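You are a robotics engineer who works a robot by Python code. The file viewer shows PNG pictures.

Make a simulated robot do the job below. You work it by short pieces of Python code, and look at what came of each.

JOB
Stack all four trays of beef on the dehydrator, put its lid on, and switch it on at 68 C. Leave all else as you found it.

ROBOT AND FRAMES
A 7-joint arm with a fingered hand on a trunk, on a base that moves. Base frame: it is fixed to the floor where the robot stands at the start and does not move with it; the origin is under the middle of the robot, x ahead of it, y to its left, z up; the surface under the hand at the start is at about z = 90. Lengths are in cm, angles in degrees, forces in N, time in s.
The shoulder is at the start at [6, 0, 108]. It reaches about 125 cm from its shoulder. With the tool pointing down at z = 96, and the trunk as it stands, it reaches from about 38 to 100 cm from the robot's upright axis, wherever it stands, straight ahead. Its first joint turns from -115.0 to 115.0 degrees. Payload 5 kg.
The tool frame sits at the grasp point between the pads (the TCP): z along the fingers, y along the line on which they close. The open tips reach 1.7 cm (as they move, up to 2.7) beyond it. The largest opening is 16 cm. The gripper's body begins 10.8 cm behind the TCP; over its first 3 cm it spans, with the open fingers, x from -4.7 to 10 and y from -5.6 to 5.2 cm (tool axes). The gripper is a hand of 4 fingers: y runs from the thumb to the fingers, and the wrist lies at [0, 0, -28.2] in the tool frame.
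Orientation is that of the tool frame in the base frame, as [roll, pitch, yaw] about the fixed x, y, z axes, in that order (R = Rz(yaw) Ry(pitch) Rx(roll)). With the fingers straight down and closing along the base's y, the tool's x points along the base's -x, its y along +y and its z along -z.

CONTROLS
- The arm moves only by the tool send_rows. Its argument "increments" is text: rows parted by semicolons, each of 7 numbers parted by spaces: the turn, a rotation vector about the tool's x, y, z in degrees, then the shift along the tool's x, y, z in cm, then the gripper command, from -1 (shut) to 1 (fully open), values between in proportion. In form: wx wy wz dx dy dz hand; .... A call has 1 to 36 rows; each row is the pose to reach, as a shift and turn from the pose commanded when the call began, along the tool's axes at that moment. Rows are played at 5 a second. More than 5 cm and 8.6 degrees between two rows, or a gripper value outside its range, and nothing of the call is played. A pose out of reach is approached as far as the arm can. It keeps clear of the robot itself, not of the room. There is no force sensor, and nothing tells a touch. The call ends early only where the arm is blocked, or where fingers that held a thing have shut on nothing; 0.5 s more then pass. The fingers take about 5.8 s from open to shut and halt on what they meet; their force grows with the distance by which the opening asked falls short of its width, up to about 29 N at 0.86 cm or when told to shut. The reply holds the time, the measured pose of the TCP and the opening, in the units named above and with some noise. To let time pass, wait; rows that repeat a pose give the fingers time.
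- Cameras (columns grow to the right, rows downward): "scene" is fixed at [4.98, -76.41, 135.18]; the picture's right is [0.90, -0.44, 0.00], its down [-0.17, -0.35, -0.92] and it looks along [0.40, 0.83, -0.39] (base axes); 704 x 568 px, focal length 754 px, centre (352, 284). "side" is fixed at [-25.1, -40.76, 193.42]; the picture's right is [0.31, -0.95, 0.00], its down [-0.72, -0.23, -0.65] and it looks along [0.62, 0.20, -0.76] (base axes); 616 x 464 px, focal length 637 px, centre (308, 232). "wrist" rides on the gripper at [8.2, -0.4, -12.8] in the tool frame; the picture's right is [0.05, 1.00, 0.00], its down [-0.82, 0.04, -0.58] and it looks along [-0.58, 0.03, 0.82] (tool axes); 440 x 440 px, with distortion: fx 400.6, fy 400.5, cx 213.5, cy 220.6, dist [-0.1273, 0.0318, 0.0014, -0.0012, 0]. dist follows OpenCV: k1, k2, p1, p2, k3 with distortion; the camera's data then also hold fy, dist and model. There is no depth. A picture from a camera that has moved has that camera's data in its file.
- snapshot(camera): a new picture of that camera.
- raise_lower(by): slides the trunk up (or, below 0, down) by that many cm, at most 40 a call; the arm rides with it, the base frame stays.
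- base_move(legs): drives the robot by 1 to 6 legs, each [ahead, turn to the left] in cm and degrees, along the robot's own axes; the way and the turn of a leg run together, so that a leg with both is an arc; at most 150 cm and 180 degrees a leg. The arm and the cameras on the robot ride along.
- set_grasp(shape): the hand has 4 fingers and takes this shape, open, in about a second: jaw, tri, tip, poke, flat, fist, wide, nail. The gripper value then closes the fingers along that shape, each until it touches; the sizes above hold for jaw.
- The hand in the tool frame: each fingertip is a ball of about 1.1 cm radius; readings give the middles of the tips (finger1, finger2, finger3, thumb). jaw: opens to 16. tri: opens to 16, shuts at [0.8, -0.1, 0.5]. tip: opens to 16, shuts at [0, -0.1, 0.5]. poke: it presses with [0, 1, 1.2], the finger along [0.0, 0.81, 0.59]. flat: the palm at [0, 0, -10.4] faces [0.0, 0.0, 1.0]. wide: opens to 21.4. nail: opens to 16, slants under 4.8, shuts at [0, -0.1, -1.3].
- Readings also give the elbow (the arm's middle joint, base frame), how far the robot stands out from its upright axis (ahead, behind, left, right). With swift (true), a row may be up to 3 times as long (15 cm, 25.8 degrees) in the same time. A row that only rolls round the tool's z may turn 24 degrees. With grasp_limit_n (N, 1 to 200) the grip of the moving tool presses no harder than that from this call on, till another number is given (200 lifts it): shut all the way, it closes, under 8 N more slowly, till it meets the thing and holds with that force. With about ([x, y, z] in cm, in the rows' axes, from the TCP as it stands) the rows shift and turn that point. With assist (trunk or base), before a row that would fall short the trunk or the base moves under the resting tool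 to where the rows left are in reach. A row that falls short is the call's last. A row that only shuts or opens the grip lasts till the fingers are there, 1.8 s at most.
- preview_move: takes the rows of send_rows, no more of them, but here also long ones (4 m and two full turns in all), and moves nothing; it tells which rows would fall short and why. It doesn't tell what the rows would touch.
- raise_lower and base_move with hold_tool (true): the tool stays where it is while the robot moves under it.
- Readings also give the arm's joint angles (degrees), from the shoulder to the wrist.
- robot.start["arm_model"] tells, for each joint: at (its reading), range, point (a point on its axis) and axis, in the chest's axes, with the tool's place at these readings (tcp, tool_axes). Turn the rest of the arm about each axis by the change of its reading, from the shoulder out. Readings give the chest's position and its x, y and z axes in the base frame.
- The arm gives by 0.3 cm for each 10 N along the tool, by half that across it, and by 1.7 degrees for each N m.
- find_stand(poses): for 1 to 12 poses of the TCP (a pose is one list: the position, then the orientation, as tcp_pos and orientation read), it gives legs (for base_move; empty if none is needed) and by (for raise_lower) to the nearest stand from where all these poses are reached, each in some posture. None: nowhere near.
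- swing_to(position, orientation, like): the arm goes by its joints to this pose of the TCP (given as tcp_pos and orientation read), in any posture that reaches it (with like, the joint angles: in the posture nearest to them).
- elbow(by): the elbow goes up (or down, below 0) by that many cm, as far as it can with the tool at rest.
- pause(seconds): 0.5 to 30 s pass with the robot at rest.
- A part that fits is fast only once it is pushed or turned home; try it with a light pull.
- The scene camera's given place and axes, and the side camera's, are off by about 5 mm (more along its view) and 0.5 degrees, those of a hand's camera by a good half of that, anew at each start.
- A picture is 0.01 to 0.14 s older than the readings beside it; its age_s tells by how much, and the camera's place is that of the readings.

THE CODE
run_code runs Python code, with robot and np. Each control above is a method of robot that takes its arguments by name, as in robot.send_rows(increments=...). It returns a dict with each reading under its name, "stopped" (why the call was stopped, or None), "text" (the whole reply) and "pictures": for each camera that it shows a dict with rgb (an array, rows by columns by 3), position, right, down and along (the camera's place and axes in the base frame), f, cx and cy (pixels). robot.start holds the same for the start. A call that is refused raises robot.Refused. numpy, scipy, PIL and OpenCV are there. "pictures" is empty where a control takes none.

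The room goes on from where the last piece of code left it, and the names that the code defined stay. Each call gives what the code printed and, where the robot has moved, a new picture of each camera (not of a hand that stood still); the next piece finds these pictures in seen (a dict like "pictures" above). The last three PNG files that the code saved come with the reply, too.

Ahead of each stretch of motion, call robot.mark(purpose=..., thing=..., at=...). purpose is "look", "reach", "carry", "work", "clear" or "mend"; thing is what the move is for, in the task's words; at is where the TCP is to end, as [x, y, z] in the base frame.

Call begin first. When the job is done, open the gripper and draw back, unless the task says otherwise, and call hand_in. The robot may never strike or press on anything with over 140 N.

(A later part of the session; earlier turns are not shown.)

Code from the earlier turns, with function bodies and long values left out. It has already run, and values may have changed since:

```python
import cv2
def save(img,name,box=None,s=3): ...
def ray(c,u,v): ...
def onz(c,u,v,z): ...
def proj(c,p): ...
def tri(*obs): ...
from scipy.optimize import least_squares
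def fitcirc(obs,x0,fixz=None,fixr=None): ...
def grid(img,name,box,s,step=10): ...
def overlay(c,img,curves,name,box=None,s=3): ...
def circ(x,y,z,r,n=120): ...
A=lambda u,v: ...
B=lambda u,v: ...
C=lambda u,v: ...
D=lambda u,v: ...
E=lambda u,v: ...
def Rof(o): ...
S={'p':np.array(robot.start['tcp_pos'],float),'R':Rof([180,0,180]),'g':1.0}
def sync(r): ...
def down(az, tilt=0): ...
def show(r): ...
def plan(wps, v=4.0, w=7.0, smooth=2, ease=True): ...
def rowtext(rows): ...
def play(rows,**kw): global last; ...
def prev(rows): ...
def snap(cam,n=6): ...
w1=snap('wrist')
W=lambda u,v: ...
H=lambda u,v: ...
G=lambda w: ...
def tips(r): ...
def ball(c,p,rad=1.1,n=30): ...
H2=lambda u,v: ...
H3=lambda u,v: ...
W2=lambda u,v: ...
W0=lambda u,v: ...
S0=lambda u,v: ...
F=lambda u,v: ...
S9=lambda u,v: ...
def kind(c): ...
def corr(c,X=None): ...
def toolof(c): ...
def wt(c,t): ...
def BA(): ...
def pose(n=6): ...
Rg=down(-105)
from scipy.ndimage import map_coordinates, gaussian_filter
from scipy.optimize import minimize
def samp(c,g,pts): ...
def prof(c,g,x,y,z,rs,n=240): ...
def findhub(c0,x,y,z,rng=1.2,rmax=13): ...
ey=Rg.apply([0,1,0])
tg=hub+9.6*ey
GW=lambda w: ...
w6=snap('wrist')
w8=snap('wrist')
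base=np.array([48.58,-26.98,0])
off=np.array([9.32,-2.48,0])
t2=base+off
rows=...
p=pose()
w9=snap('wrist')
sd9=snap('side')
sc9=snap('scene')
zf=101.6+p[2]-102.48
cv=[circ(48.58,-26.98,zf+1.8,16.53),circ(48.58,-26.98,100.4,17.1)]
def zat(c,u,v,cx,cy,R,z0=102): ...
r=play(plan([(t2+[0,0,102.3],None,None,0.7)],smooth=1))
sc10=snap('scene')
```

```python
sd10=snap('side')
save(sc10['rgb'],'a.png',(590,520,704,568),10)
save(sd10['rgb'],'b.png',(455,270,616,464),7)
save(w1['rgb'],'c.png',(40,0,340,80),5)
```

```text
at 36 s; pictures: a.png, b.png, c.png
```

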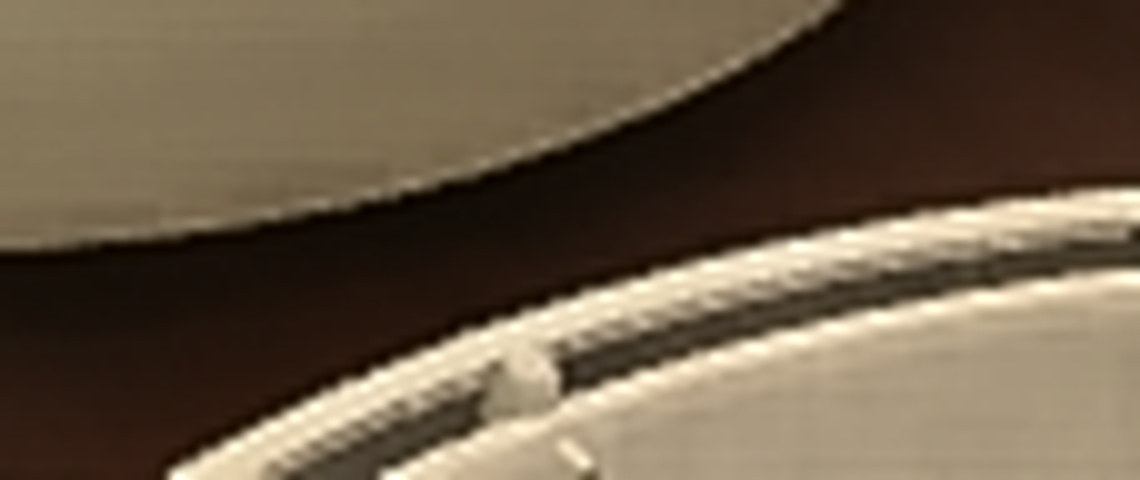

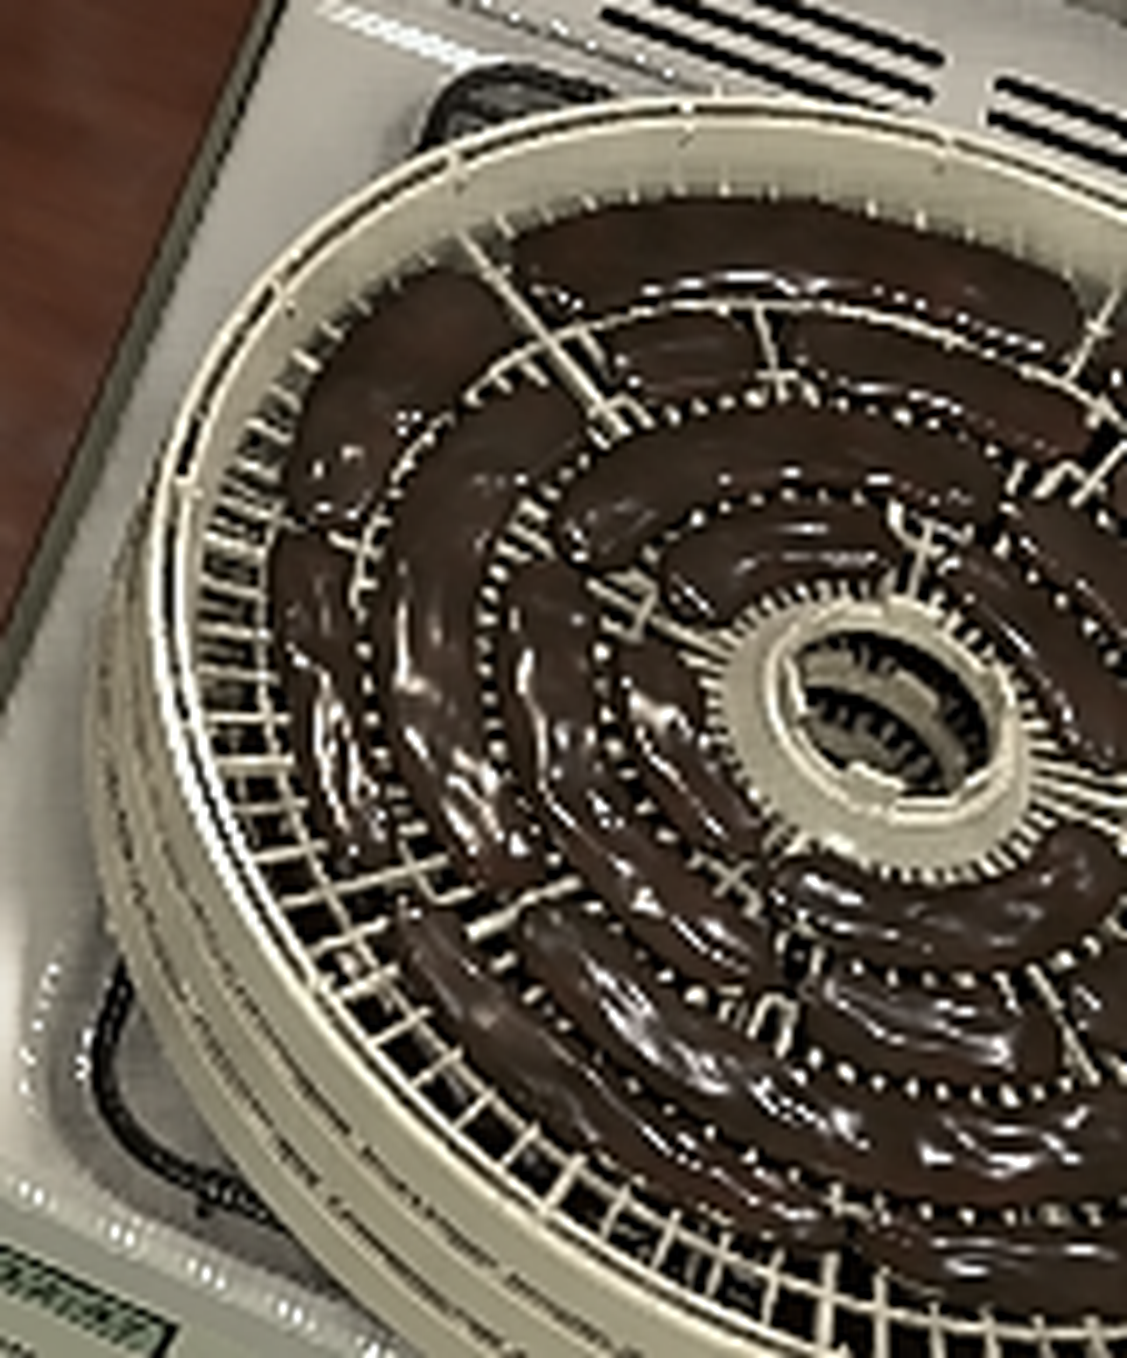

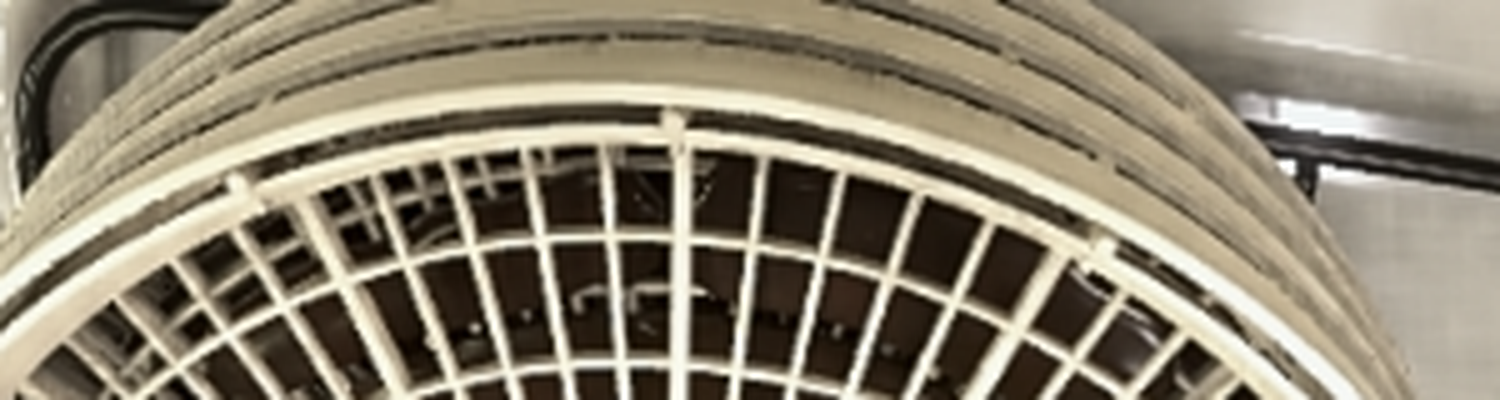

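```python
csd=corr(sd10);csc=corr(sc10)
o=[(csd,455+u/7-.5,270+v/7-.5) for u,v in [(945,143),(690,108),(455,162),(278,295),(182,487),(178,725),(305,985),(545,1205),(830,1330)]]+[(csc,590+u/10-.5,520+v/10-.5) for u,v in [(527,372),(800,292),(1100,240),(330,455)]]
print(fitcirc(o,[36,-68,100,16.6]))
o=[(csd,)+F(*p)[1:] for p in [(147,826),(155,528),(314,291),(565,149),(878,106),(1220,172)]]+[(csd,)+E(*p)[1:] for p in [(403,490),(685,800),(1065,1022)]]+[(csc,)+S9(*p)[1:] for p in [(328,605),(1015,265),(650,395),(1250,220),(220,680)]]
print(fitcirc(o,[36,-68,103,16.6]))
o=[(csd,455+u/7-.5,270+v/7-.5) for u,v in [(722,700),(760,622),(760,800),(840,858),(930,870),(1000,835),(1030,765)]]
print(fitcirc(o,[36,-68,98.8,3.5],fixz=98.8))
o=[(csc,340+u/4-.5,220+v/4-.5) for u,v in [(990,848),(632,798),(343,690),(165,555),(117,430),(180,325),(322,247),(505,205),(720,190),(1190,262),(1395,352),(1320,817)]]
print(fitcirc(o,[48,-27,103,16.6],fixr=16.6))
```

```text
(array([ 36.43, -67.21, 100.72,  16.3 ]), array([ 0.11,  0.12, -0.11, -0.24, -0.14,  0.22,  0.26,  0.06, -0.28,
       -0.  , -0.01, -0.01,  0.02]))
(array([ 36.31, -67.74, 103.55,  16.48]), array([-0.11,  0.09, -0.03, -0.03,  0.06, -0.01,  0.06, -0.02, -0.02,
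       -0.01, -0.02, -0.01, -0.05,  0.11]))
(array([ 36.27, -67.61,  98.8 ,   3.49]), array([-0.06,  0.02,  0.03,  0.06, -0.02, -0.08,  0.06]))
(array([ 48.47, -27.12, 103.45,  16.6 ]), array([ 0.02,  0.03, -0.01,  0.06,  0.14, -0.03, -0.13, -0.18,  0.09,
        0.24, -0.11, -0.13]))
at 36 s; pictures: none, as the robot has not moved
```

```python
r=play(plan([(t2+[0,0,101.85],None,None,0.3)],smooth=0));show(r);print(pose())
sc11=snap('scene');w11=snap('wrist')
def shift(a,b,box):
    A_=np.float32(a['rgb'].mean(2)[box[1]:box[3],box[0]:box[2]]);B_=np.float32(b['rgb'].mean(2)[box[1]:box[3],box[0]:box[2]])
    win=cv2.createHanningWindow(A_.shape[::-1],cv2.CV_32F);return np.round(cv2.phaseCorrelate(A_,B_,win)[0],2)
print(shift(sc10,sc11,(500,320,590,380)),shift(sc10,sc11,(600,130,700,230)),shift(w9,w11,(0,100,200,300)))
save(sc11['rgb'],'a.png',(340,220,704,568),4)
```

```text
stopped : None
time_s : 36.7
tcp_pos : [57.82, -29.33, 102.13]
orientation : [-180.0, -0.1, 75.0]
grip_width : 14.27
fingertips : [[3.0, 8.06, 0.74], [0.05, 8.19, 0.66], [-3.0, 8.06, 0.75], [0.03, -8.22, 0.48]]
joint angles : [-18.6, 31.7, -63.5, 107.9, 32.6, 61.1, -43.2]
elbow : [33.52, 5.08, 149.6]
robot x, y, heading : [0.25, 0.42, -0.0]
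chest position : [-0.1, -0.03, 108.0]
[ 57.9  -29.17 102.11]
[-0.45  1.68] [-0.74  2.41] [-0.05  0.22]
at 37 s; pictures: scene, wrist, side, a.png
```

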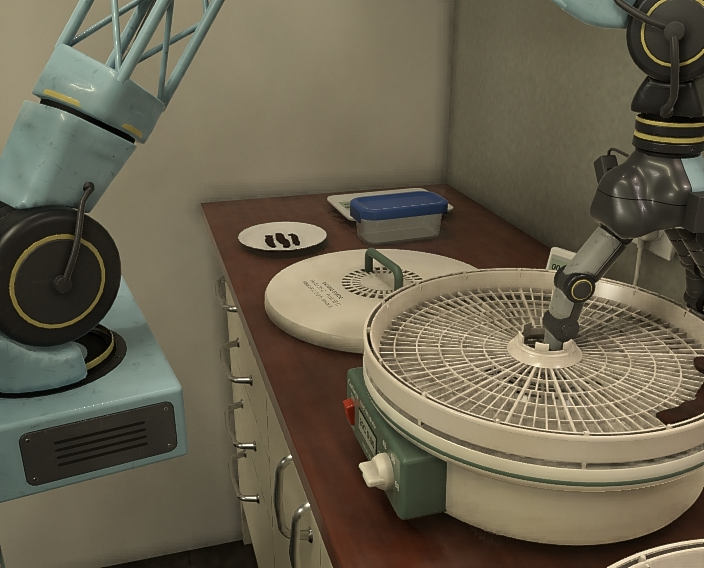

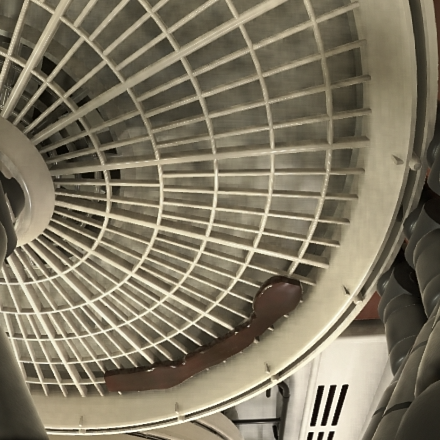

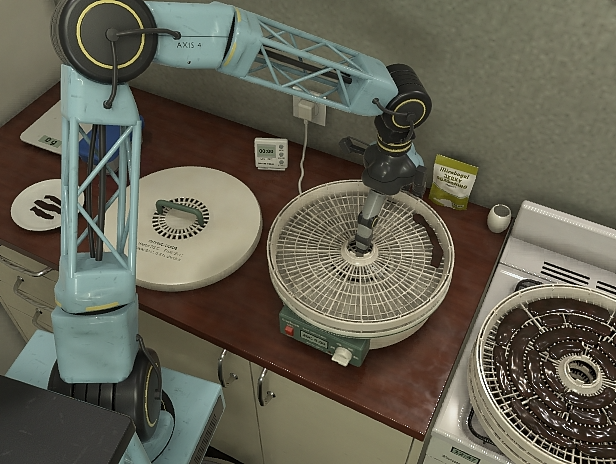

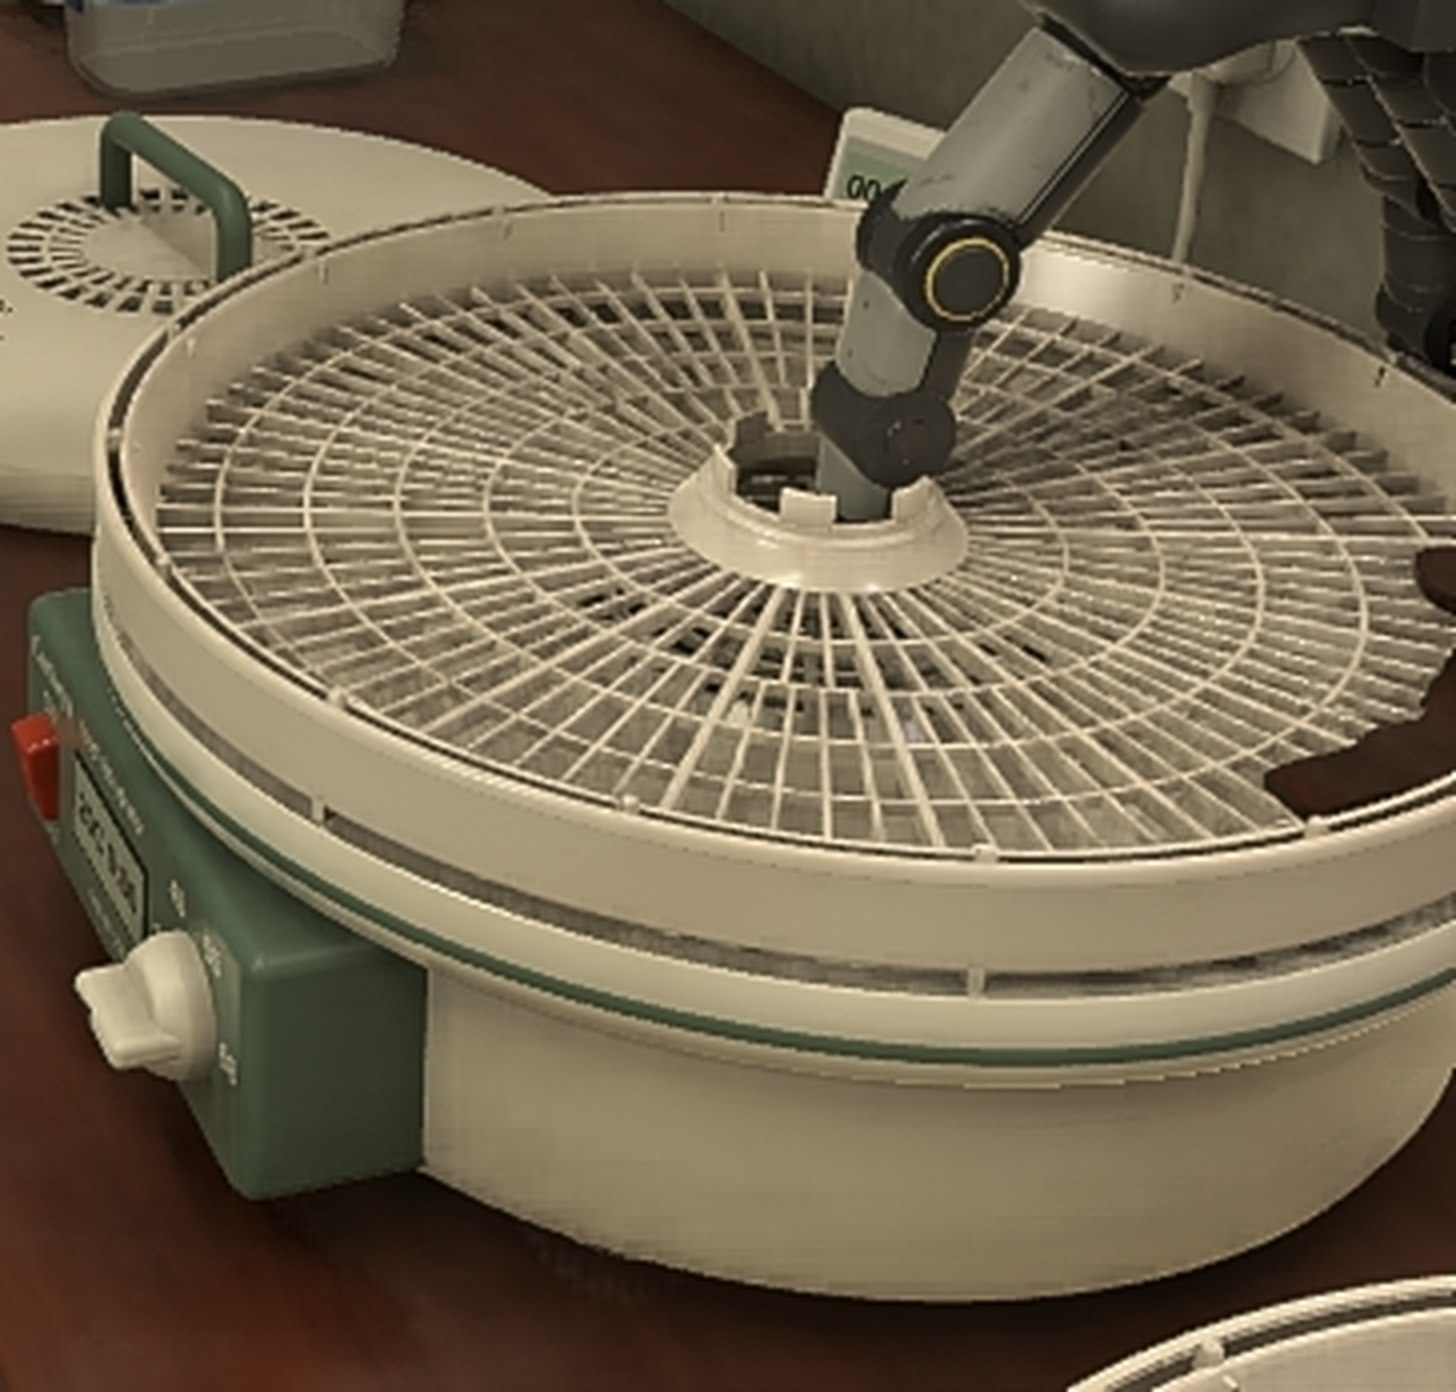

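```python
GO=GW(16.4)
def release_to(zup,nxt,znext,name):
    p=S['p'].copy();p[2]=0
    robot.mark(purpose='clear',thing='tray of beef',at=[p[0],p[1],zup])
    play([(S['p'],Rg,GO),(S['p'],Rg,GO)])
    print('opened',last['grip_width'],last['fingertips'])
    robot.mark(purpose='reach',thing=name,at=[nxt[0],nxt[1],znext-4])
    rows=plan([(p+[0,0,zup-1],Rg,GO,1.6),(p+(nxt-p)*.1+[0,0,zup],None,None,3),(p+(nxt-p)*.6+[0,0,zup],None,None,4.5),(p+(nxt-p)*.95+[0,0,znext+1.5],None,None,4.5),(nxt+[0,0,znext],None,None,2)],smooth=2)
    return play(rows)
hub2=np.array([36.3,-67.6,0]);tg2=hub2+off
r=release_to(108,tg2,103.6,'second tray of beef');show(r);print(pose())
w12=snap('wrist');sd12=snap('side');sc12=snap('scene')
print('tray1',findhub(sd12,48.6,-27,101.35,0.9),findhub(sc12,48.6,-27,101.35,0.9))
overlay(corr(w12),w12['rgb'],[circ(36.3,-67.6,98.85,3.48,50),circ(36.3,-67.6,100.68,16.55)],'a.png',None,3)
```

```text
opened 16.14 [[2.97, 9.19, 0.48], [0.01, 9.21, 0.46], [-3.0, 9.21, 0.57], [-0.02, -9.53, 0.28]]
stopped : None
time_s : 42.3
tcp_pos : [45.46, -69.98, 103.72]
orientation : [-180.0, -0.1, 75.0]
grip_width : 16.14
fingertips : [[2.97, 9.19, 0.48], [0.01, 9.21, 0.46], [-3.0, 9.21, 0.57], [-0.02, -9.53, 0.28]]
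joint angles : [33.0, 50.4, -53.9, 69.5, 39.5, 78.5, -68.7]
elbow : [37.71, -24.53, 137.69]
robot x, y, heading : [0.25, 0.42, -0.0]
chest position : [-0.08, -0.06, 108.02]
[ 45.36 -69.79 103.72]
tray1 (array([ 48.43, -26.88]), 111, array([ 5.65,  7.75,  9.9 , 12.  ])) (array([ 48.46, -26.94]), 92, array([ 5.65,  7.8 ,  9.9 , 12.05]))
at 42 s; pictures: scene, wrist, side, a.png
```

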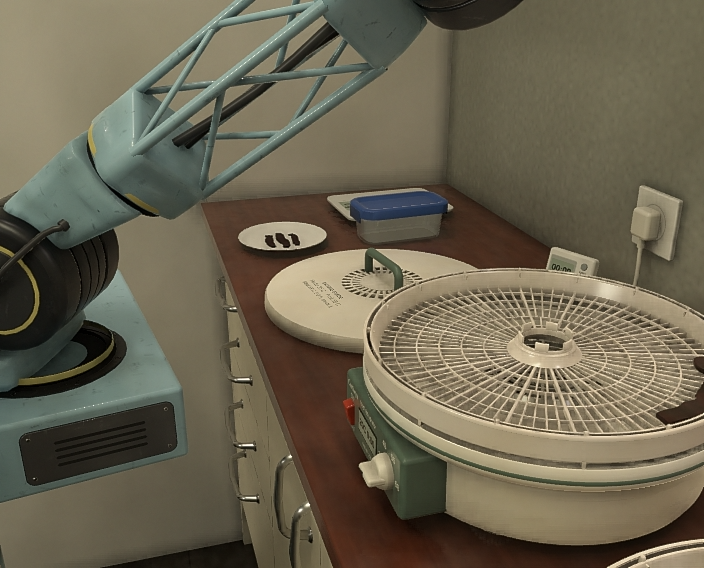

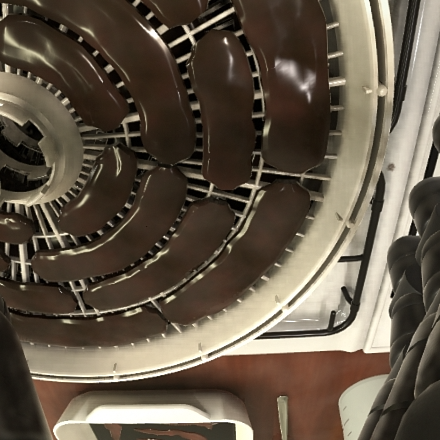

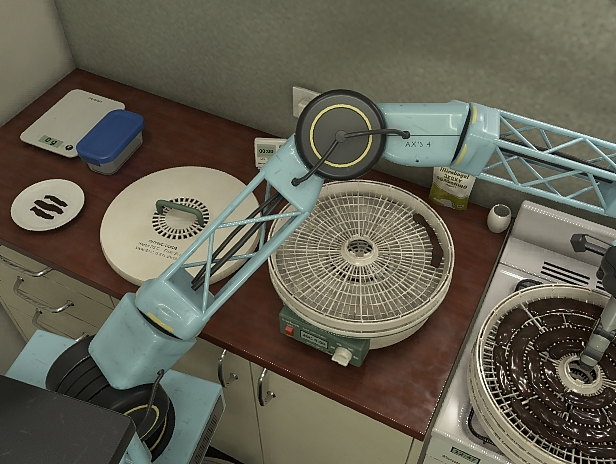

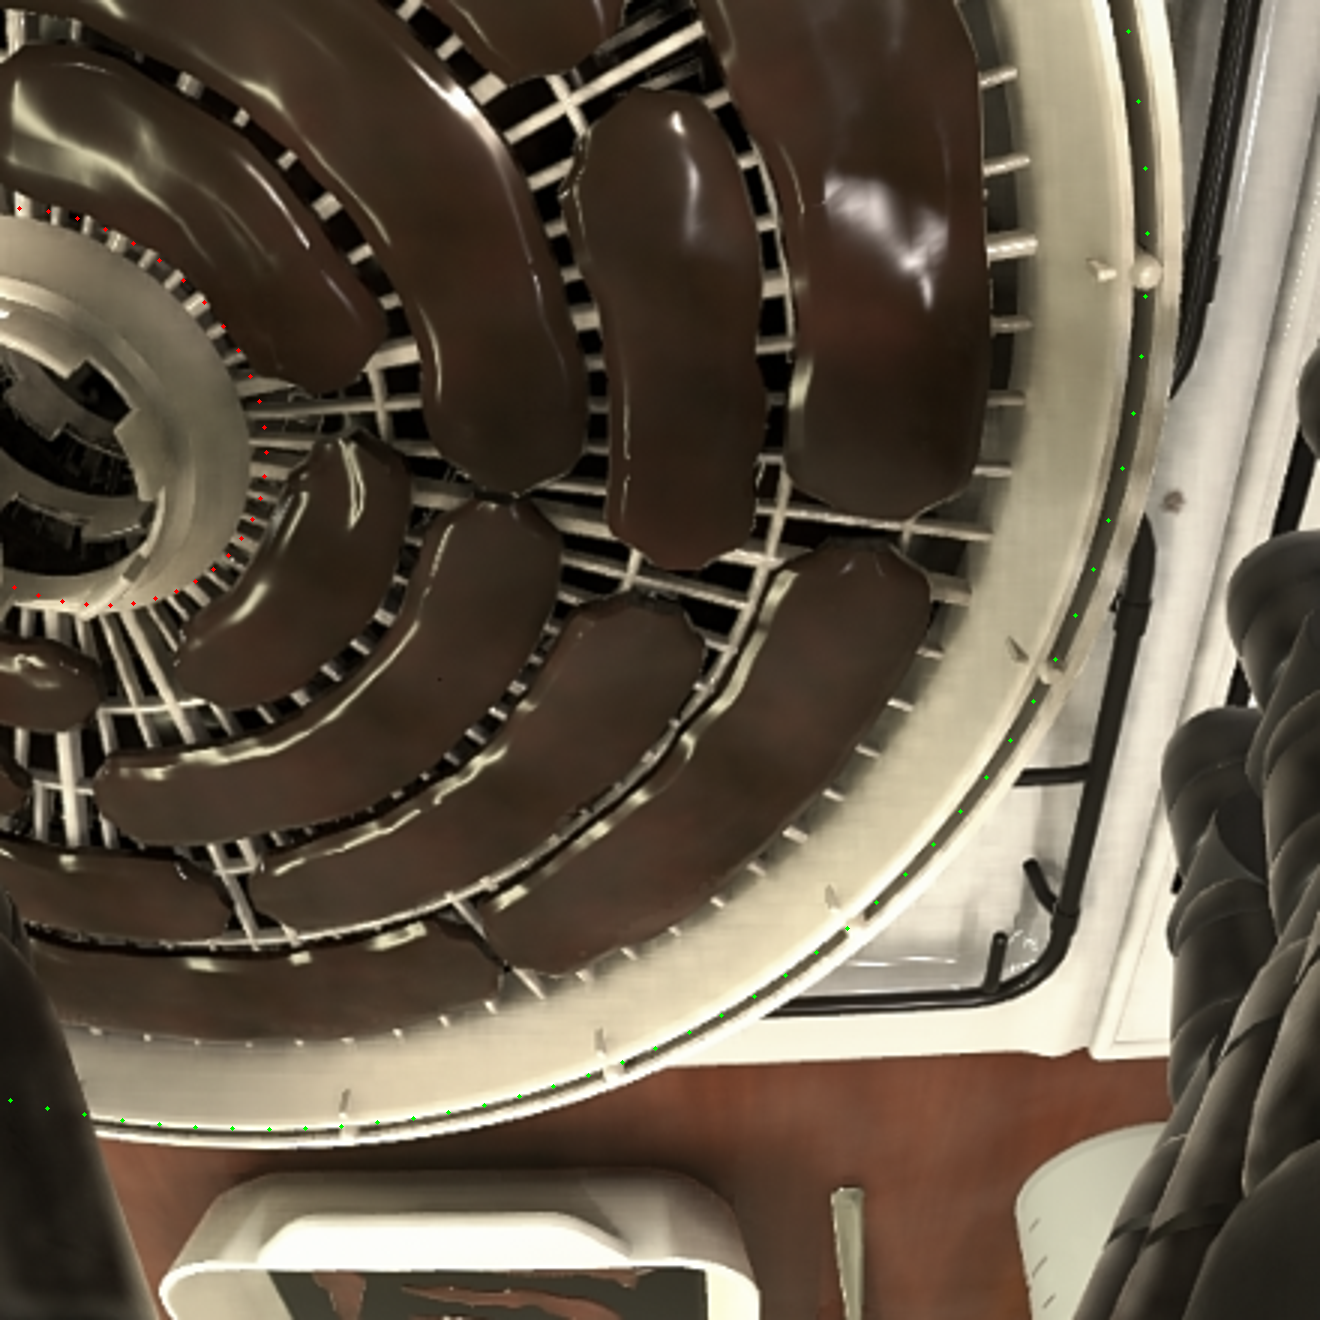

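```python
def groove(cams,x,y,z,R=16.62,freez=False,rng=.9):
    cs=[(corr(c),gaussian_filter(np.asarray(c['rgb'],float).mean(2),.5)) for c in cams]
    a=np.linspace(0,2*np.pi,240,endpoint=False)
    def f(p):
        t=0
        for c,g in cs:
            zz=p[2] if freez else z
            v=[samp(c,g,np.c_[p[0]+rr*np.cos(a),p[1]+rr*np.sin(a),np.full(len(a),zz)]) for rr in (R-.25,R,R+.25)]
            t+=np.nansum(np.clip(np.minimum(v[0],v[2])-v[1],0,None)+.3*(v[0]+v[2]-2*v[1]))
        return -t
    best=min([(f((x+i,y+j,z)),x+i,y+j) for i in np.arange(-rng,rng+.01,.1) for j in np.arange(-rng,rng+.01,.1)])
    x0=np.r_[best[1:],z]
    s=minimize(f,x0,method='Nelder-Mead',options={'initial_simplex':x0+np.vstack([np.zeros(3),.1*np.eye(3)]),'xatol':.005})
    return s.x[:3 if freez else 2],round(-s.fun)
print('tray1 before',groove([w6],36.3,-67.5,103.5),'tray2',groove([w12],36.3,-67.6,100.65),groove([sd12],36.3,-67.6,100.65),groove([w12,sd12,sc12],36.3,-67.6,100.65,freez=True))
print('tray1 now',groove([sd12,sc12],48.5,-27,103.2,freez=True))
tg2=hub2+off-0.08*ey
def grip_lift(tg,z,name,dest):
    robot.mark(purpose='reach',thing=name,at=[tg[0],tg[1],z])
    rows=plan([(tg+[0,0,z],Rg,GO,1.4)],smooth=1)
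    play(rows+[rows[-1],(rows[-1][0],Rg,-1)]);print(last['grip_width'],last['fingertips'],pose())
    wa=snap('wrist',3)
    robot.mark(purpose='carry',thing=name,at=list(dest))
    r=play(plan([(tg+[0,0,z+2.5],Rg,None,0.8)],smooth=1));show(r);print(pose())
    wb=snap('wrist',3);print('slip px',shift(wa,wb,(0,100,160,300)),shift(wa,wb,(240,0,400,200)))
    return wa,wb
wa,wb=grip_lift(tg2,99.62,'second tray of beef',t2+[0,0,105])
```

```text
tray1 before (array([ 36.33, -67.29]), 14637) tray2 (array([ 36.17, -67.79]), 14939) (array([ 36.28, -67.57]), 16016) (array([ 36.19, -67.59, 100.79]), 32389)
tray1 now (array([ 48.42, -26.9 , 103.09]), 33826)
14.41 [[3.03, 7.97, 0.77], [0.01, 8.39, 0.66], [-2.98, 8.03, 0.68], [-0.05, -8.16, 0.58]] [ 45.6  -69.83  99.75]
stopped : None
time_s : 46.6
tcp_pos : [45.4, -69.84, 102.2]
orientation : [179.7, 0.0, 75.0]
grip_width : 14.35
fingertips : [[3.03, 7.97, 0.77], [0.01, 8.39, 0.66], [-2.98, 8.03, 0.68], [-0.04, -8.09, 0.52]]
joint angles : [32.9, 50.6, -53.4, 70.8, 39.8, 76.8, -69.1]
elbow : [37.59, -24.71, 137.59]
robot x, y, heading : [0.25, 0.42, -0.0]
chest position : [-0.07, -0.08, 107.96]
[ 45.53 -69.76 102.2 ]
slip px [ 0.14 -0.36] [ 0.11 -0.06]
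at 47 s; pictures: scene, wrist, side
```

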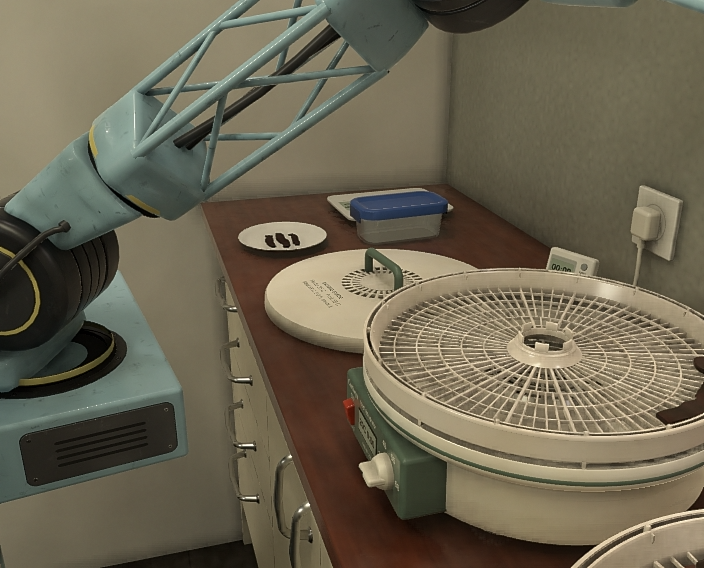

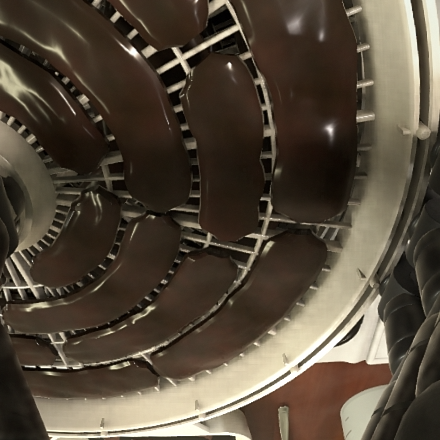

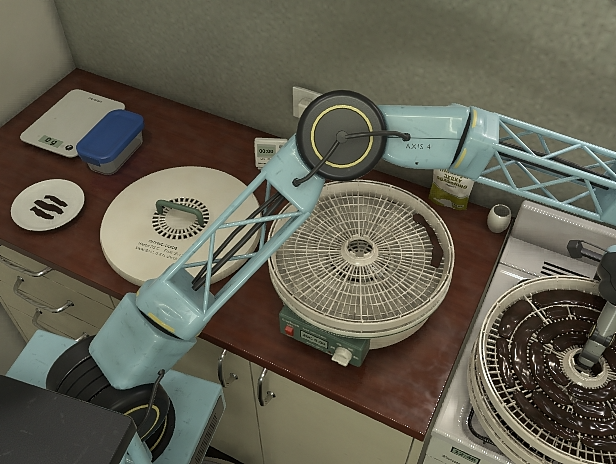

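```python
def carry(dest,zs):
    p=S['p'].copy();p[2]=0
    rows=plan([(p+(dest-p)*.02+[0,0,zs+2.5],Rg,None,2.0),(p+(dest-p)*.12+[0,0,zs+4.5],None,None,2.3),(p+(dest-p)*.9+[0,0,zs+4.2],None,None,3.5),(dest+[0,0,zs+3],None,None,2),(dest+[0,0,zs+1.6],None,None,1)],smooth=3)
    r=play(rows);show(r);p=pose();print(p)
    c=[snap('wrist',3),snap('side',3),snap('scene',3)]
    print('slip px',shift(wb,c[0],(0,100,160,300)),shift(wb,c[0],(240,0,400,200)))
    g=groove(c[1:],48.5,-26.95,p[2]+1.0,freez=True);print('held tray',g)
    return c,g[0]
d2=np.array([48.5,-26.95,0])+off
c,g=carry(d2,105.05)
```

```text
stopped : None
time_s : 51.1
tcp_pos : [57.85, -29.35, 106.83]
orientation : [179.7, 0.1, 74.9]
grip_width : 14.35
fingertips : [[3.03, 7.97, 0.77], [0.01, 8.39, 0.66], [-2.98, 8.03, 0.68], [-0.04, -8.09, 0.52]]
joint angles : [-21.0, 29.0, -66.5, 105.4, 29.5, 65.0, -40.8]
elbow : [31.36, 5.61, 150.78]
robot x, y, heading : [0.25, 0.42, -0.0]
chest position : [0.06, 0.01, 107.9]
[ 57.68 -29.13 106.69]
slip px [-0.09  0.17] [0.44 0.8 ]
held tray (array([ 48.33, -27.01, 107.67]), 24474)
at 51 s; pictures: scene, wrist, side
```

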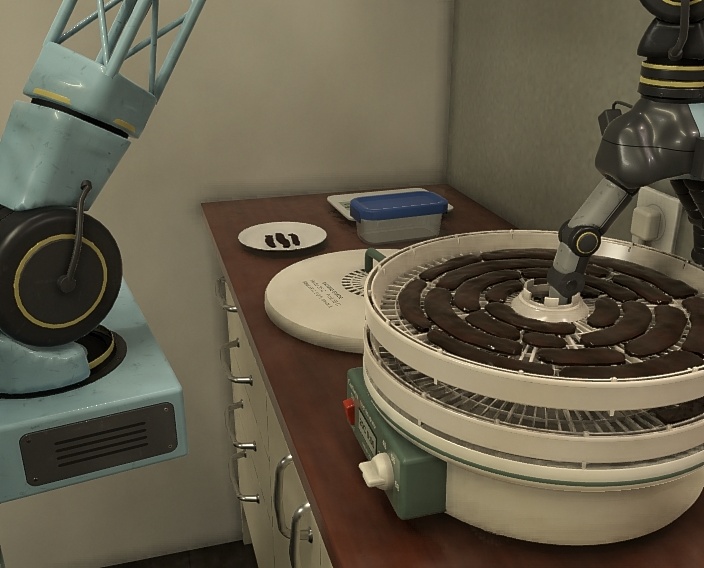

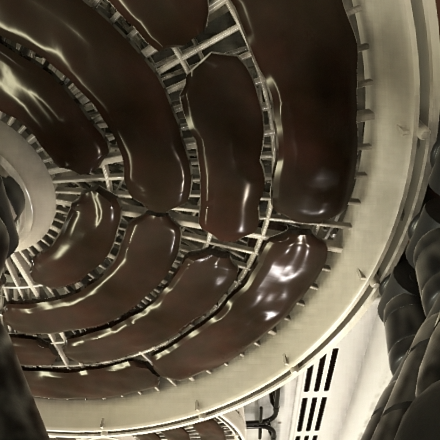

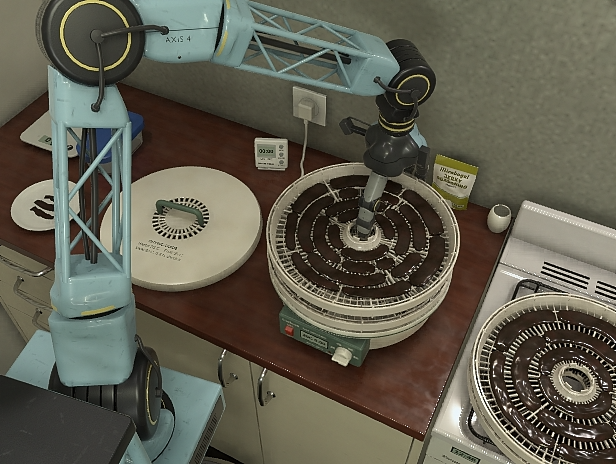

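```python
def setdown(dest,z):
    r=play(plan([(dest+[0,0,z],Rg,None,0.6)],smooth=1));p=pose();print('cmd',z,'tcp',p,r['orientation'])
    c=[snap('side',3),snap('scene',3)]
    g=groove(c,48.5,-26.95,p[2]+1.0,freez=True);print('tray',g)
    save(c[1]['rgb'],'a.png',(340,180,704,520),4)
    return c
c=setdown(d2+[0.1,0,0],104.72)
print('tray3',groove([c[0]],36.3,-67.6,97.85),groove([c[0]],36.3,-67.6,97.85,freez=True))
```

```text
cmd 104.72 tcp [ 57.69 -29.17 104.72] [-180.0, -0.2, 75.0]
tray (array([ 48.32, -27.09, 105.83]), 33410)
tray3 (array([ 36.33, -67.5 ]), 16791) (array([ 36.03, -67.47,  98.27]), 17538)
at 53 s; pictures: scene, wrist, side, a.png
```

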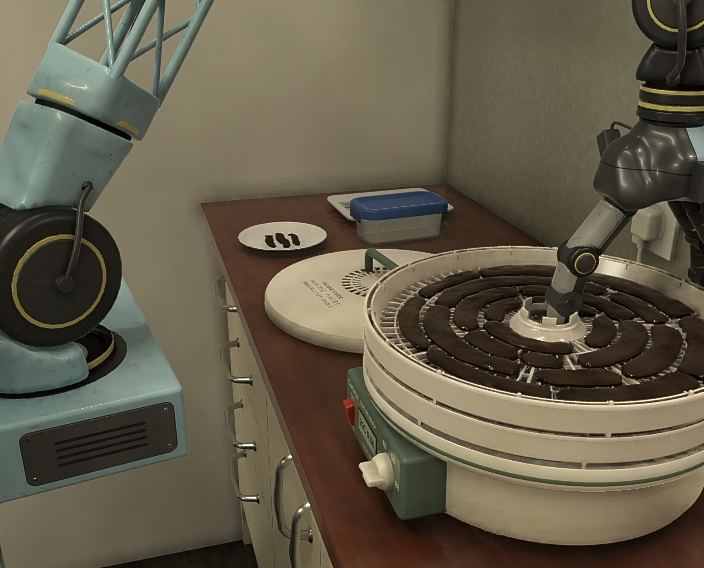

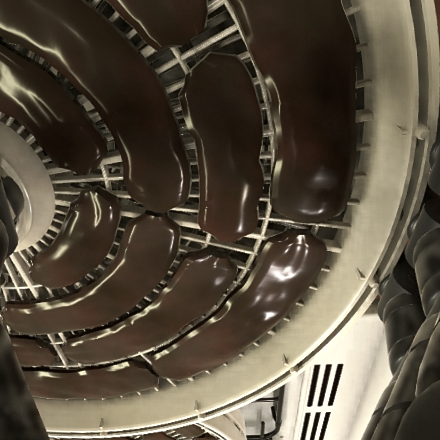

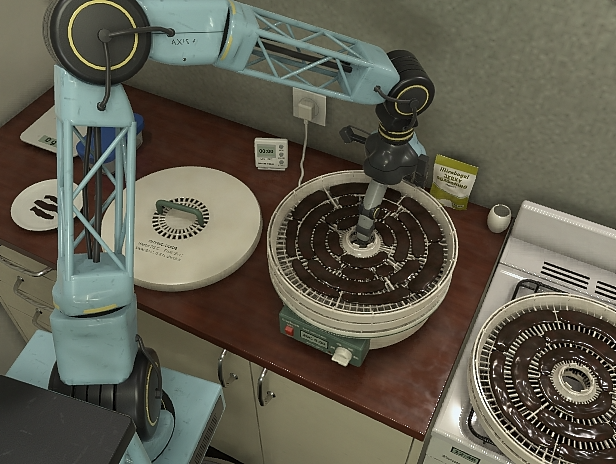

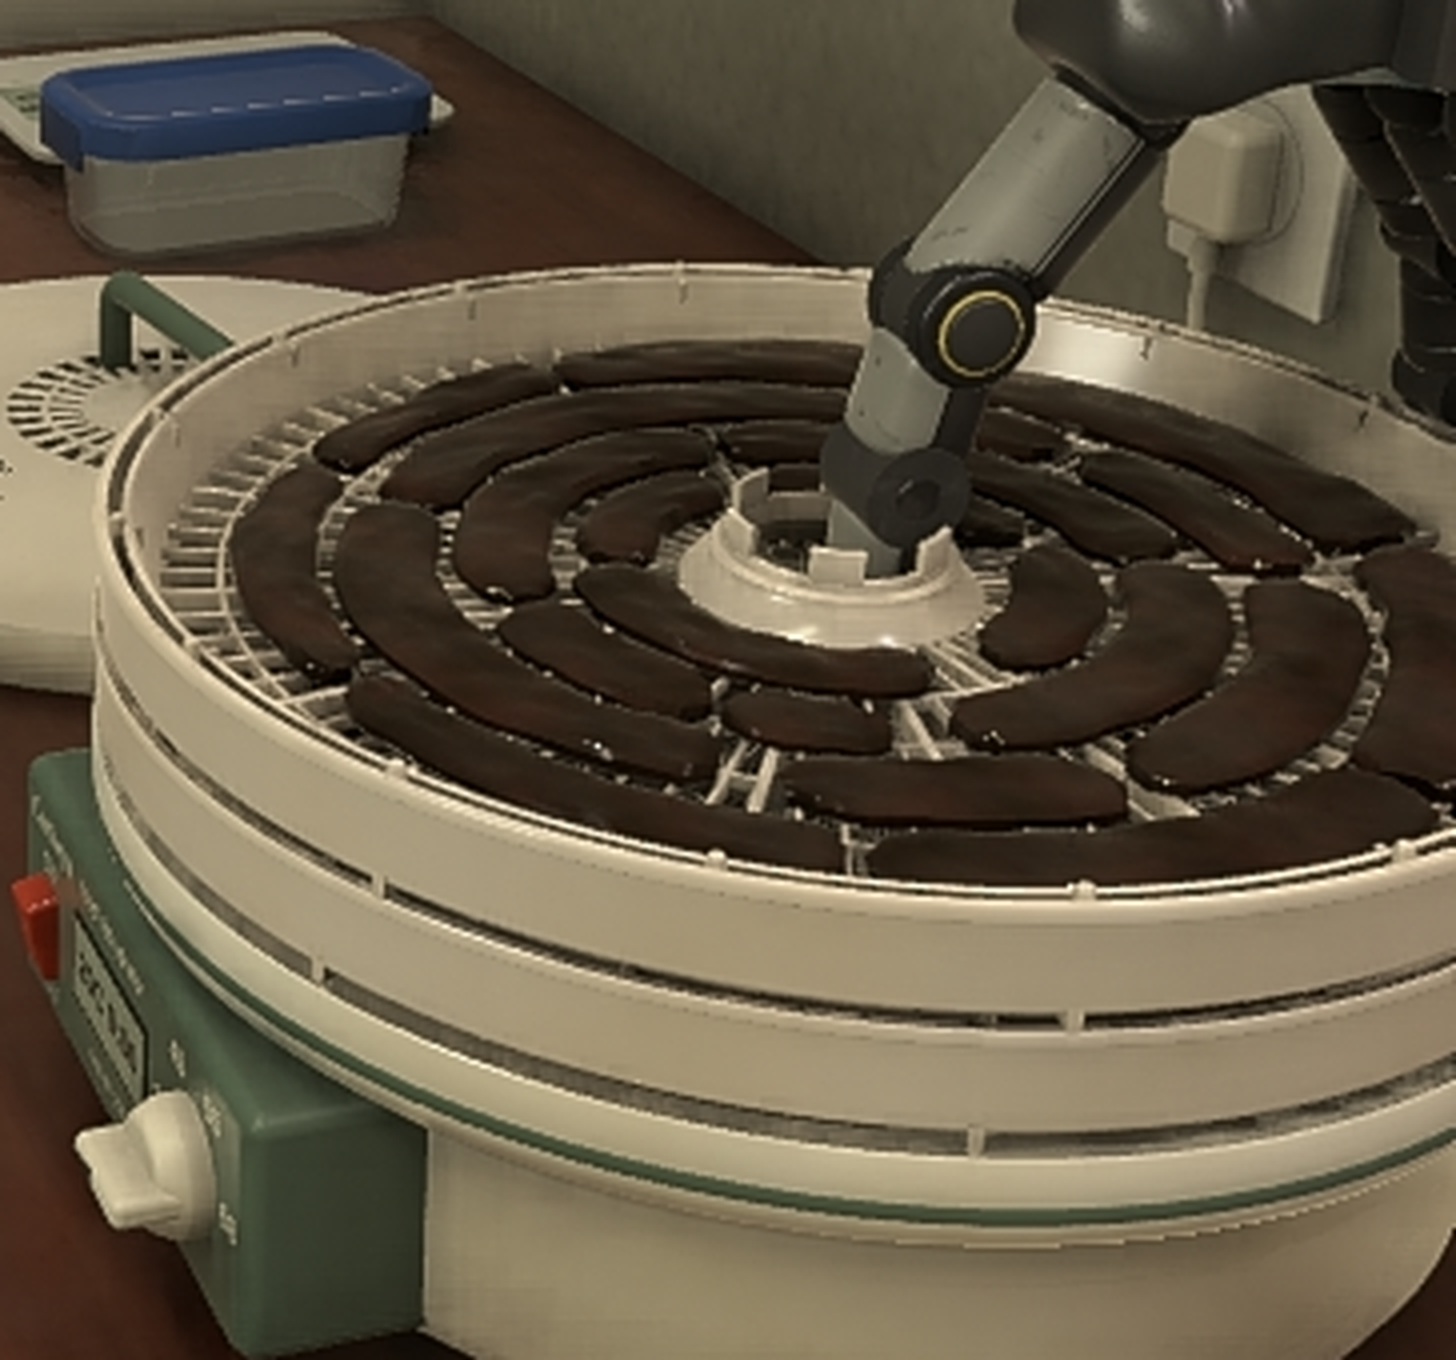

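```python
hub3=np.array([36.17,-67.6,0]);tg3=hub3+off
r=release_to(110.5,tg3,101.0,'third tray of beef');show(r);print(pose())
c=[snap('wrist',3),snap('side',3),snap('scene',3)]
print('tray2 now',groove(c[1:],48.5,-27,105.8,freez=True))
print('tray3',groove(c[:1],36.2,-67.6,98.05),groove(c[:2],36.2,-67.6,98.05,freez=True))
```

```text
opened 16.14 [[3.01, 9.17, 0.66], [-0.06, 9.26, 0.56], [-3.01, 9.2, 0.62], [0.0, -9.52, 0.3]]
stopped : None
time_s : 58.1
tcp_pos : [45.25, -70.02, 101.04]
orientation : [-180.0, -0.2, 75.0]
grip_width : 16.24
fingertips : [[3.01, 9.12, 0.51], [0.03, 9.27, 0.49], [-3.01, 9.2, 0.62], [0.0, -9.52, 0.3]]
joint angles : [32.9, 51.1, -53.3, 71.6, 40.1, 76.1, -69.5]
elbow : [37.84, -24.68, 137.43]
robot x, y, heading : [0.25, 0.42, -0.0]
chest position : [0.04, -0.01, 107.93]
[ 45.14 -69.83 101.12]
tray2 now (array([ 48.32, -27.11, 105.81]), 31669)
tray3 (array([ 36.25, -67.65]), 14291) (array([ 36.14, -67.49,  98.16]), 27680)
at 58 s; pictures: scene, wrist, side
```

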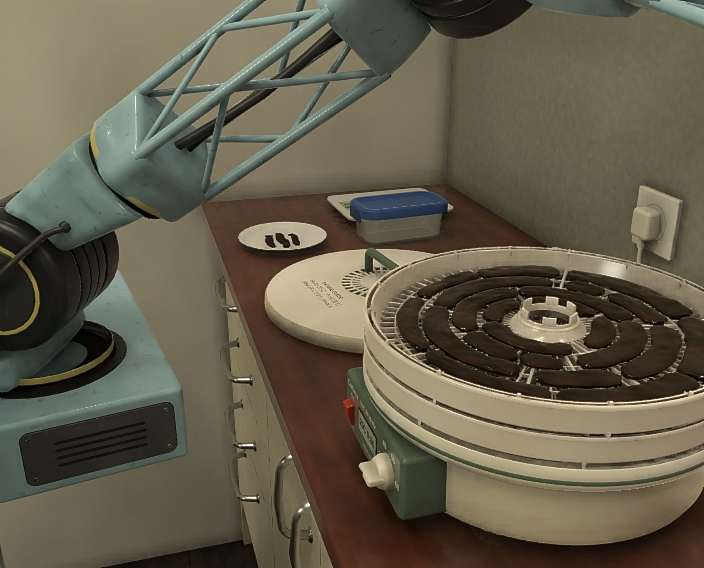

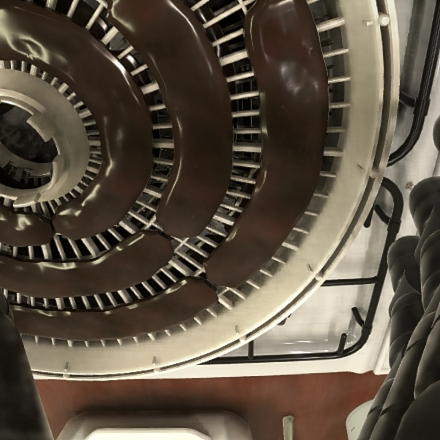

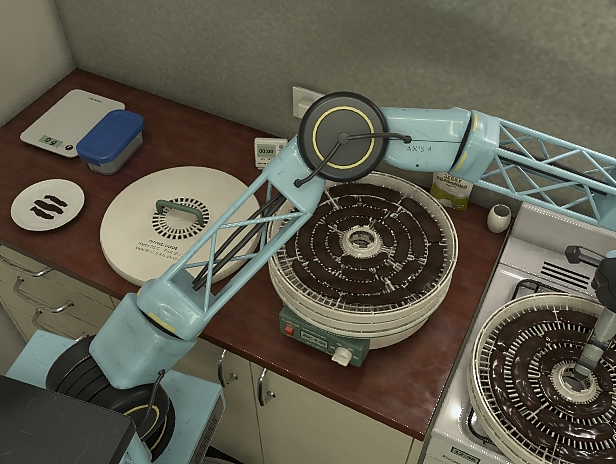

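```python
tg3=tg3+[0.1,0.03,0]
d3=np.array([48.6,-26.9,0])+off
wa,wb=grip_lift(tg3,96.95,'third tray of beef',d3+[0,0,107.4])
```

```text
14.39 [[3.01, 7.99, 0.65], [-0.05, 8.47, 0.74], [-3.02, 7.99, 0.73], [-0.01, -8.09, 0.57]] [ 45.36 -69.84  96.9 ]
stopped : None
time_s : 62.3
tcp_pos : [45.55, -70.03, 99.56]
orientation : [179.8, 0.2, 75.0]
grip_width : 14.36
fingertips : [[3.01, 7.99, 0.65], [-0.05, 8.47, 0.74], [-3.02, 7.99, 0.73], [-0.01, -8.09, 0.57]]
joint angles : [32.7, 51.7, -52.8, 72.6, 40.7, 74.2, -69.8]
elbow : [38.38, -24.7, 136.86]
robot x, y, heading : [0.25, 0.42, -0.0]
chest position : [0.07, -0.01, 107.94]
[ 45.52 -69.74  99.51]
slip px [ 0.24 -0.72] [ 0.15 -0.18]
at 62 s; pictures: scene, wrist, side
```

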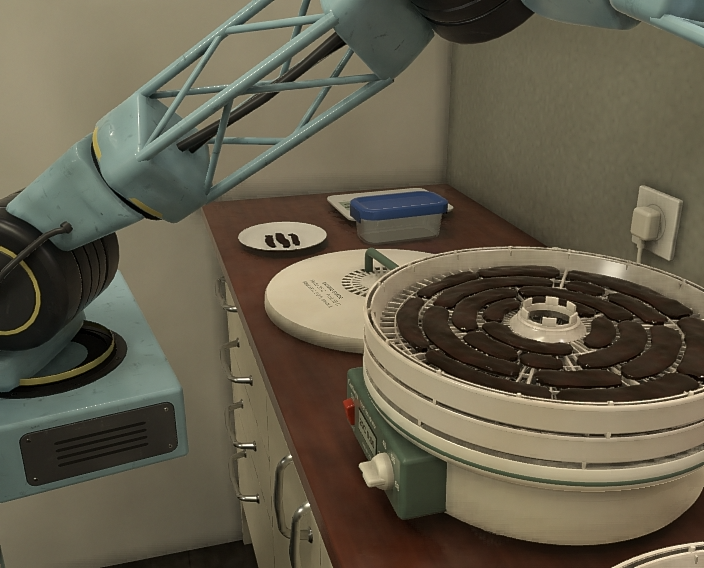

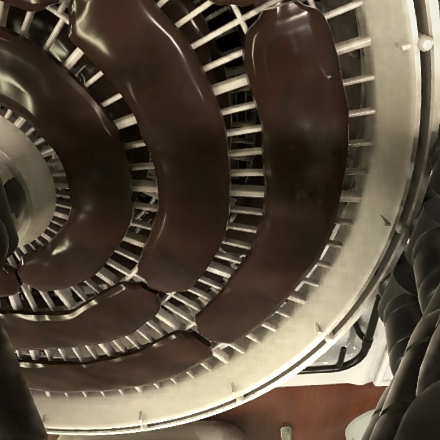

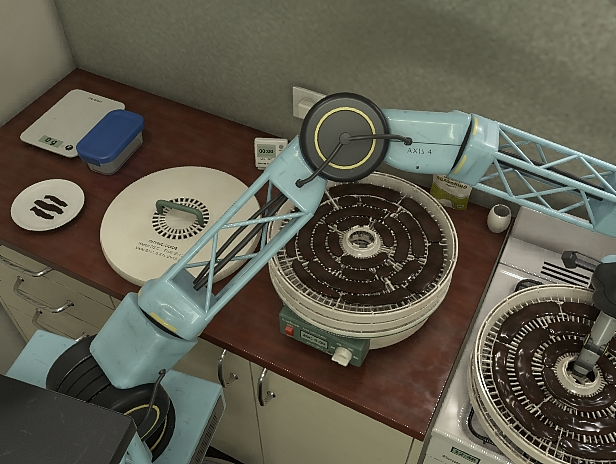

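```python
c,g=carry(d3,107.4)
print('tray4',groove([c[1]],36.3,-67.6,95.35))
save(c[1]['rgb'],'a.png',(455,280,616,464),7)
```

```text
stopped : None
time_s : 67.5
tcp_pos : [57.8, -29.26, 109.04]
orientation : [179.9, 0.1, 74.9]
grip_width : 14.19
fingertips : [[3.01, 7.99, 0.65], [0.02, 8.34, 0.66], [-3.02, 7.99, 0.73], [-0.01, -8.09, 0.57]]
joint angles : [-21.6, 27.6, -67.1, 103.6, 27.6, 67.3, -39.2]
elbow : [30.46, 5.42, 151.38]
robot x, y, heading : [0.25, 0.42, -0.0]
chest position : [0.06, 0.01, 107.95]
[ 57.73 -29.14 109.06]
slip px [-1.41  0.49] [-0.06  0.56]
held tray (array([ 48.34, -26.78, 110.05]), 27290)
tray4 (array([ 36.16, -67.37]), 16291)
at 67 s; pictures: scene, wrist, side, a.png
```

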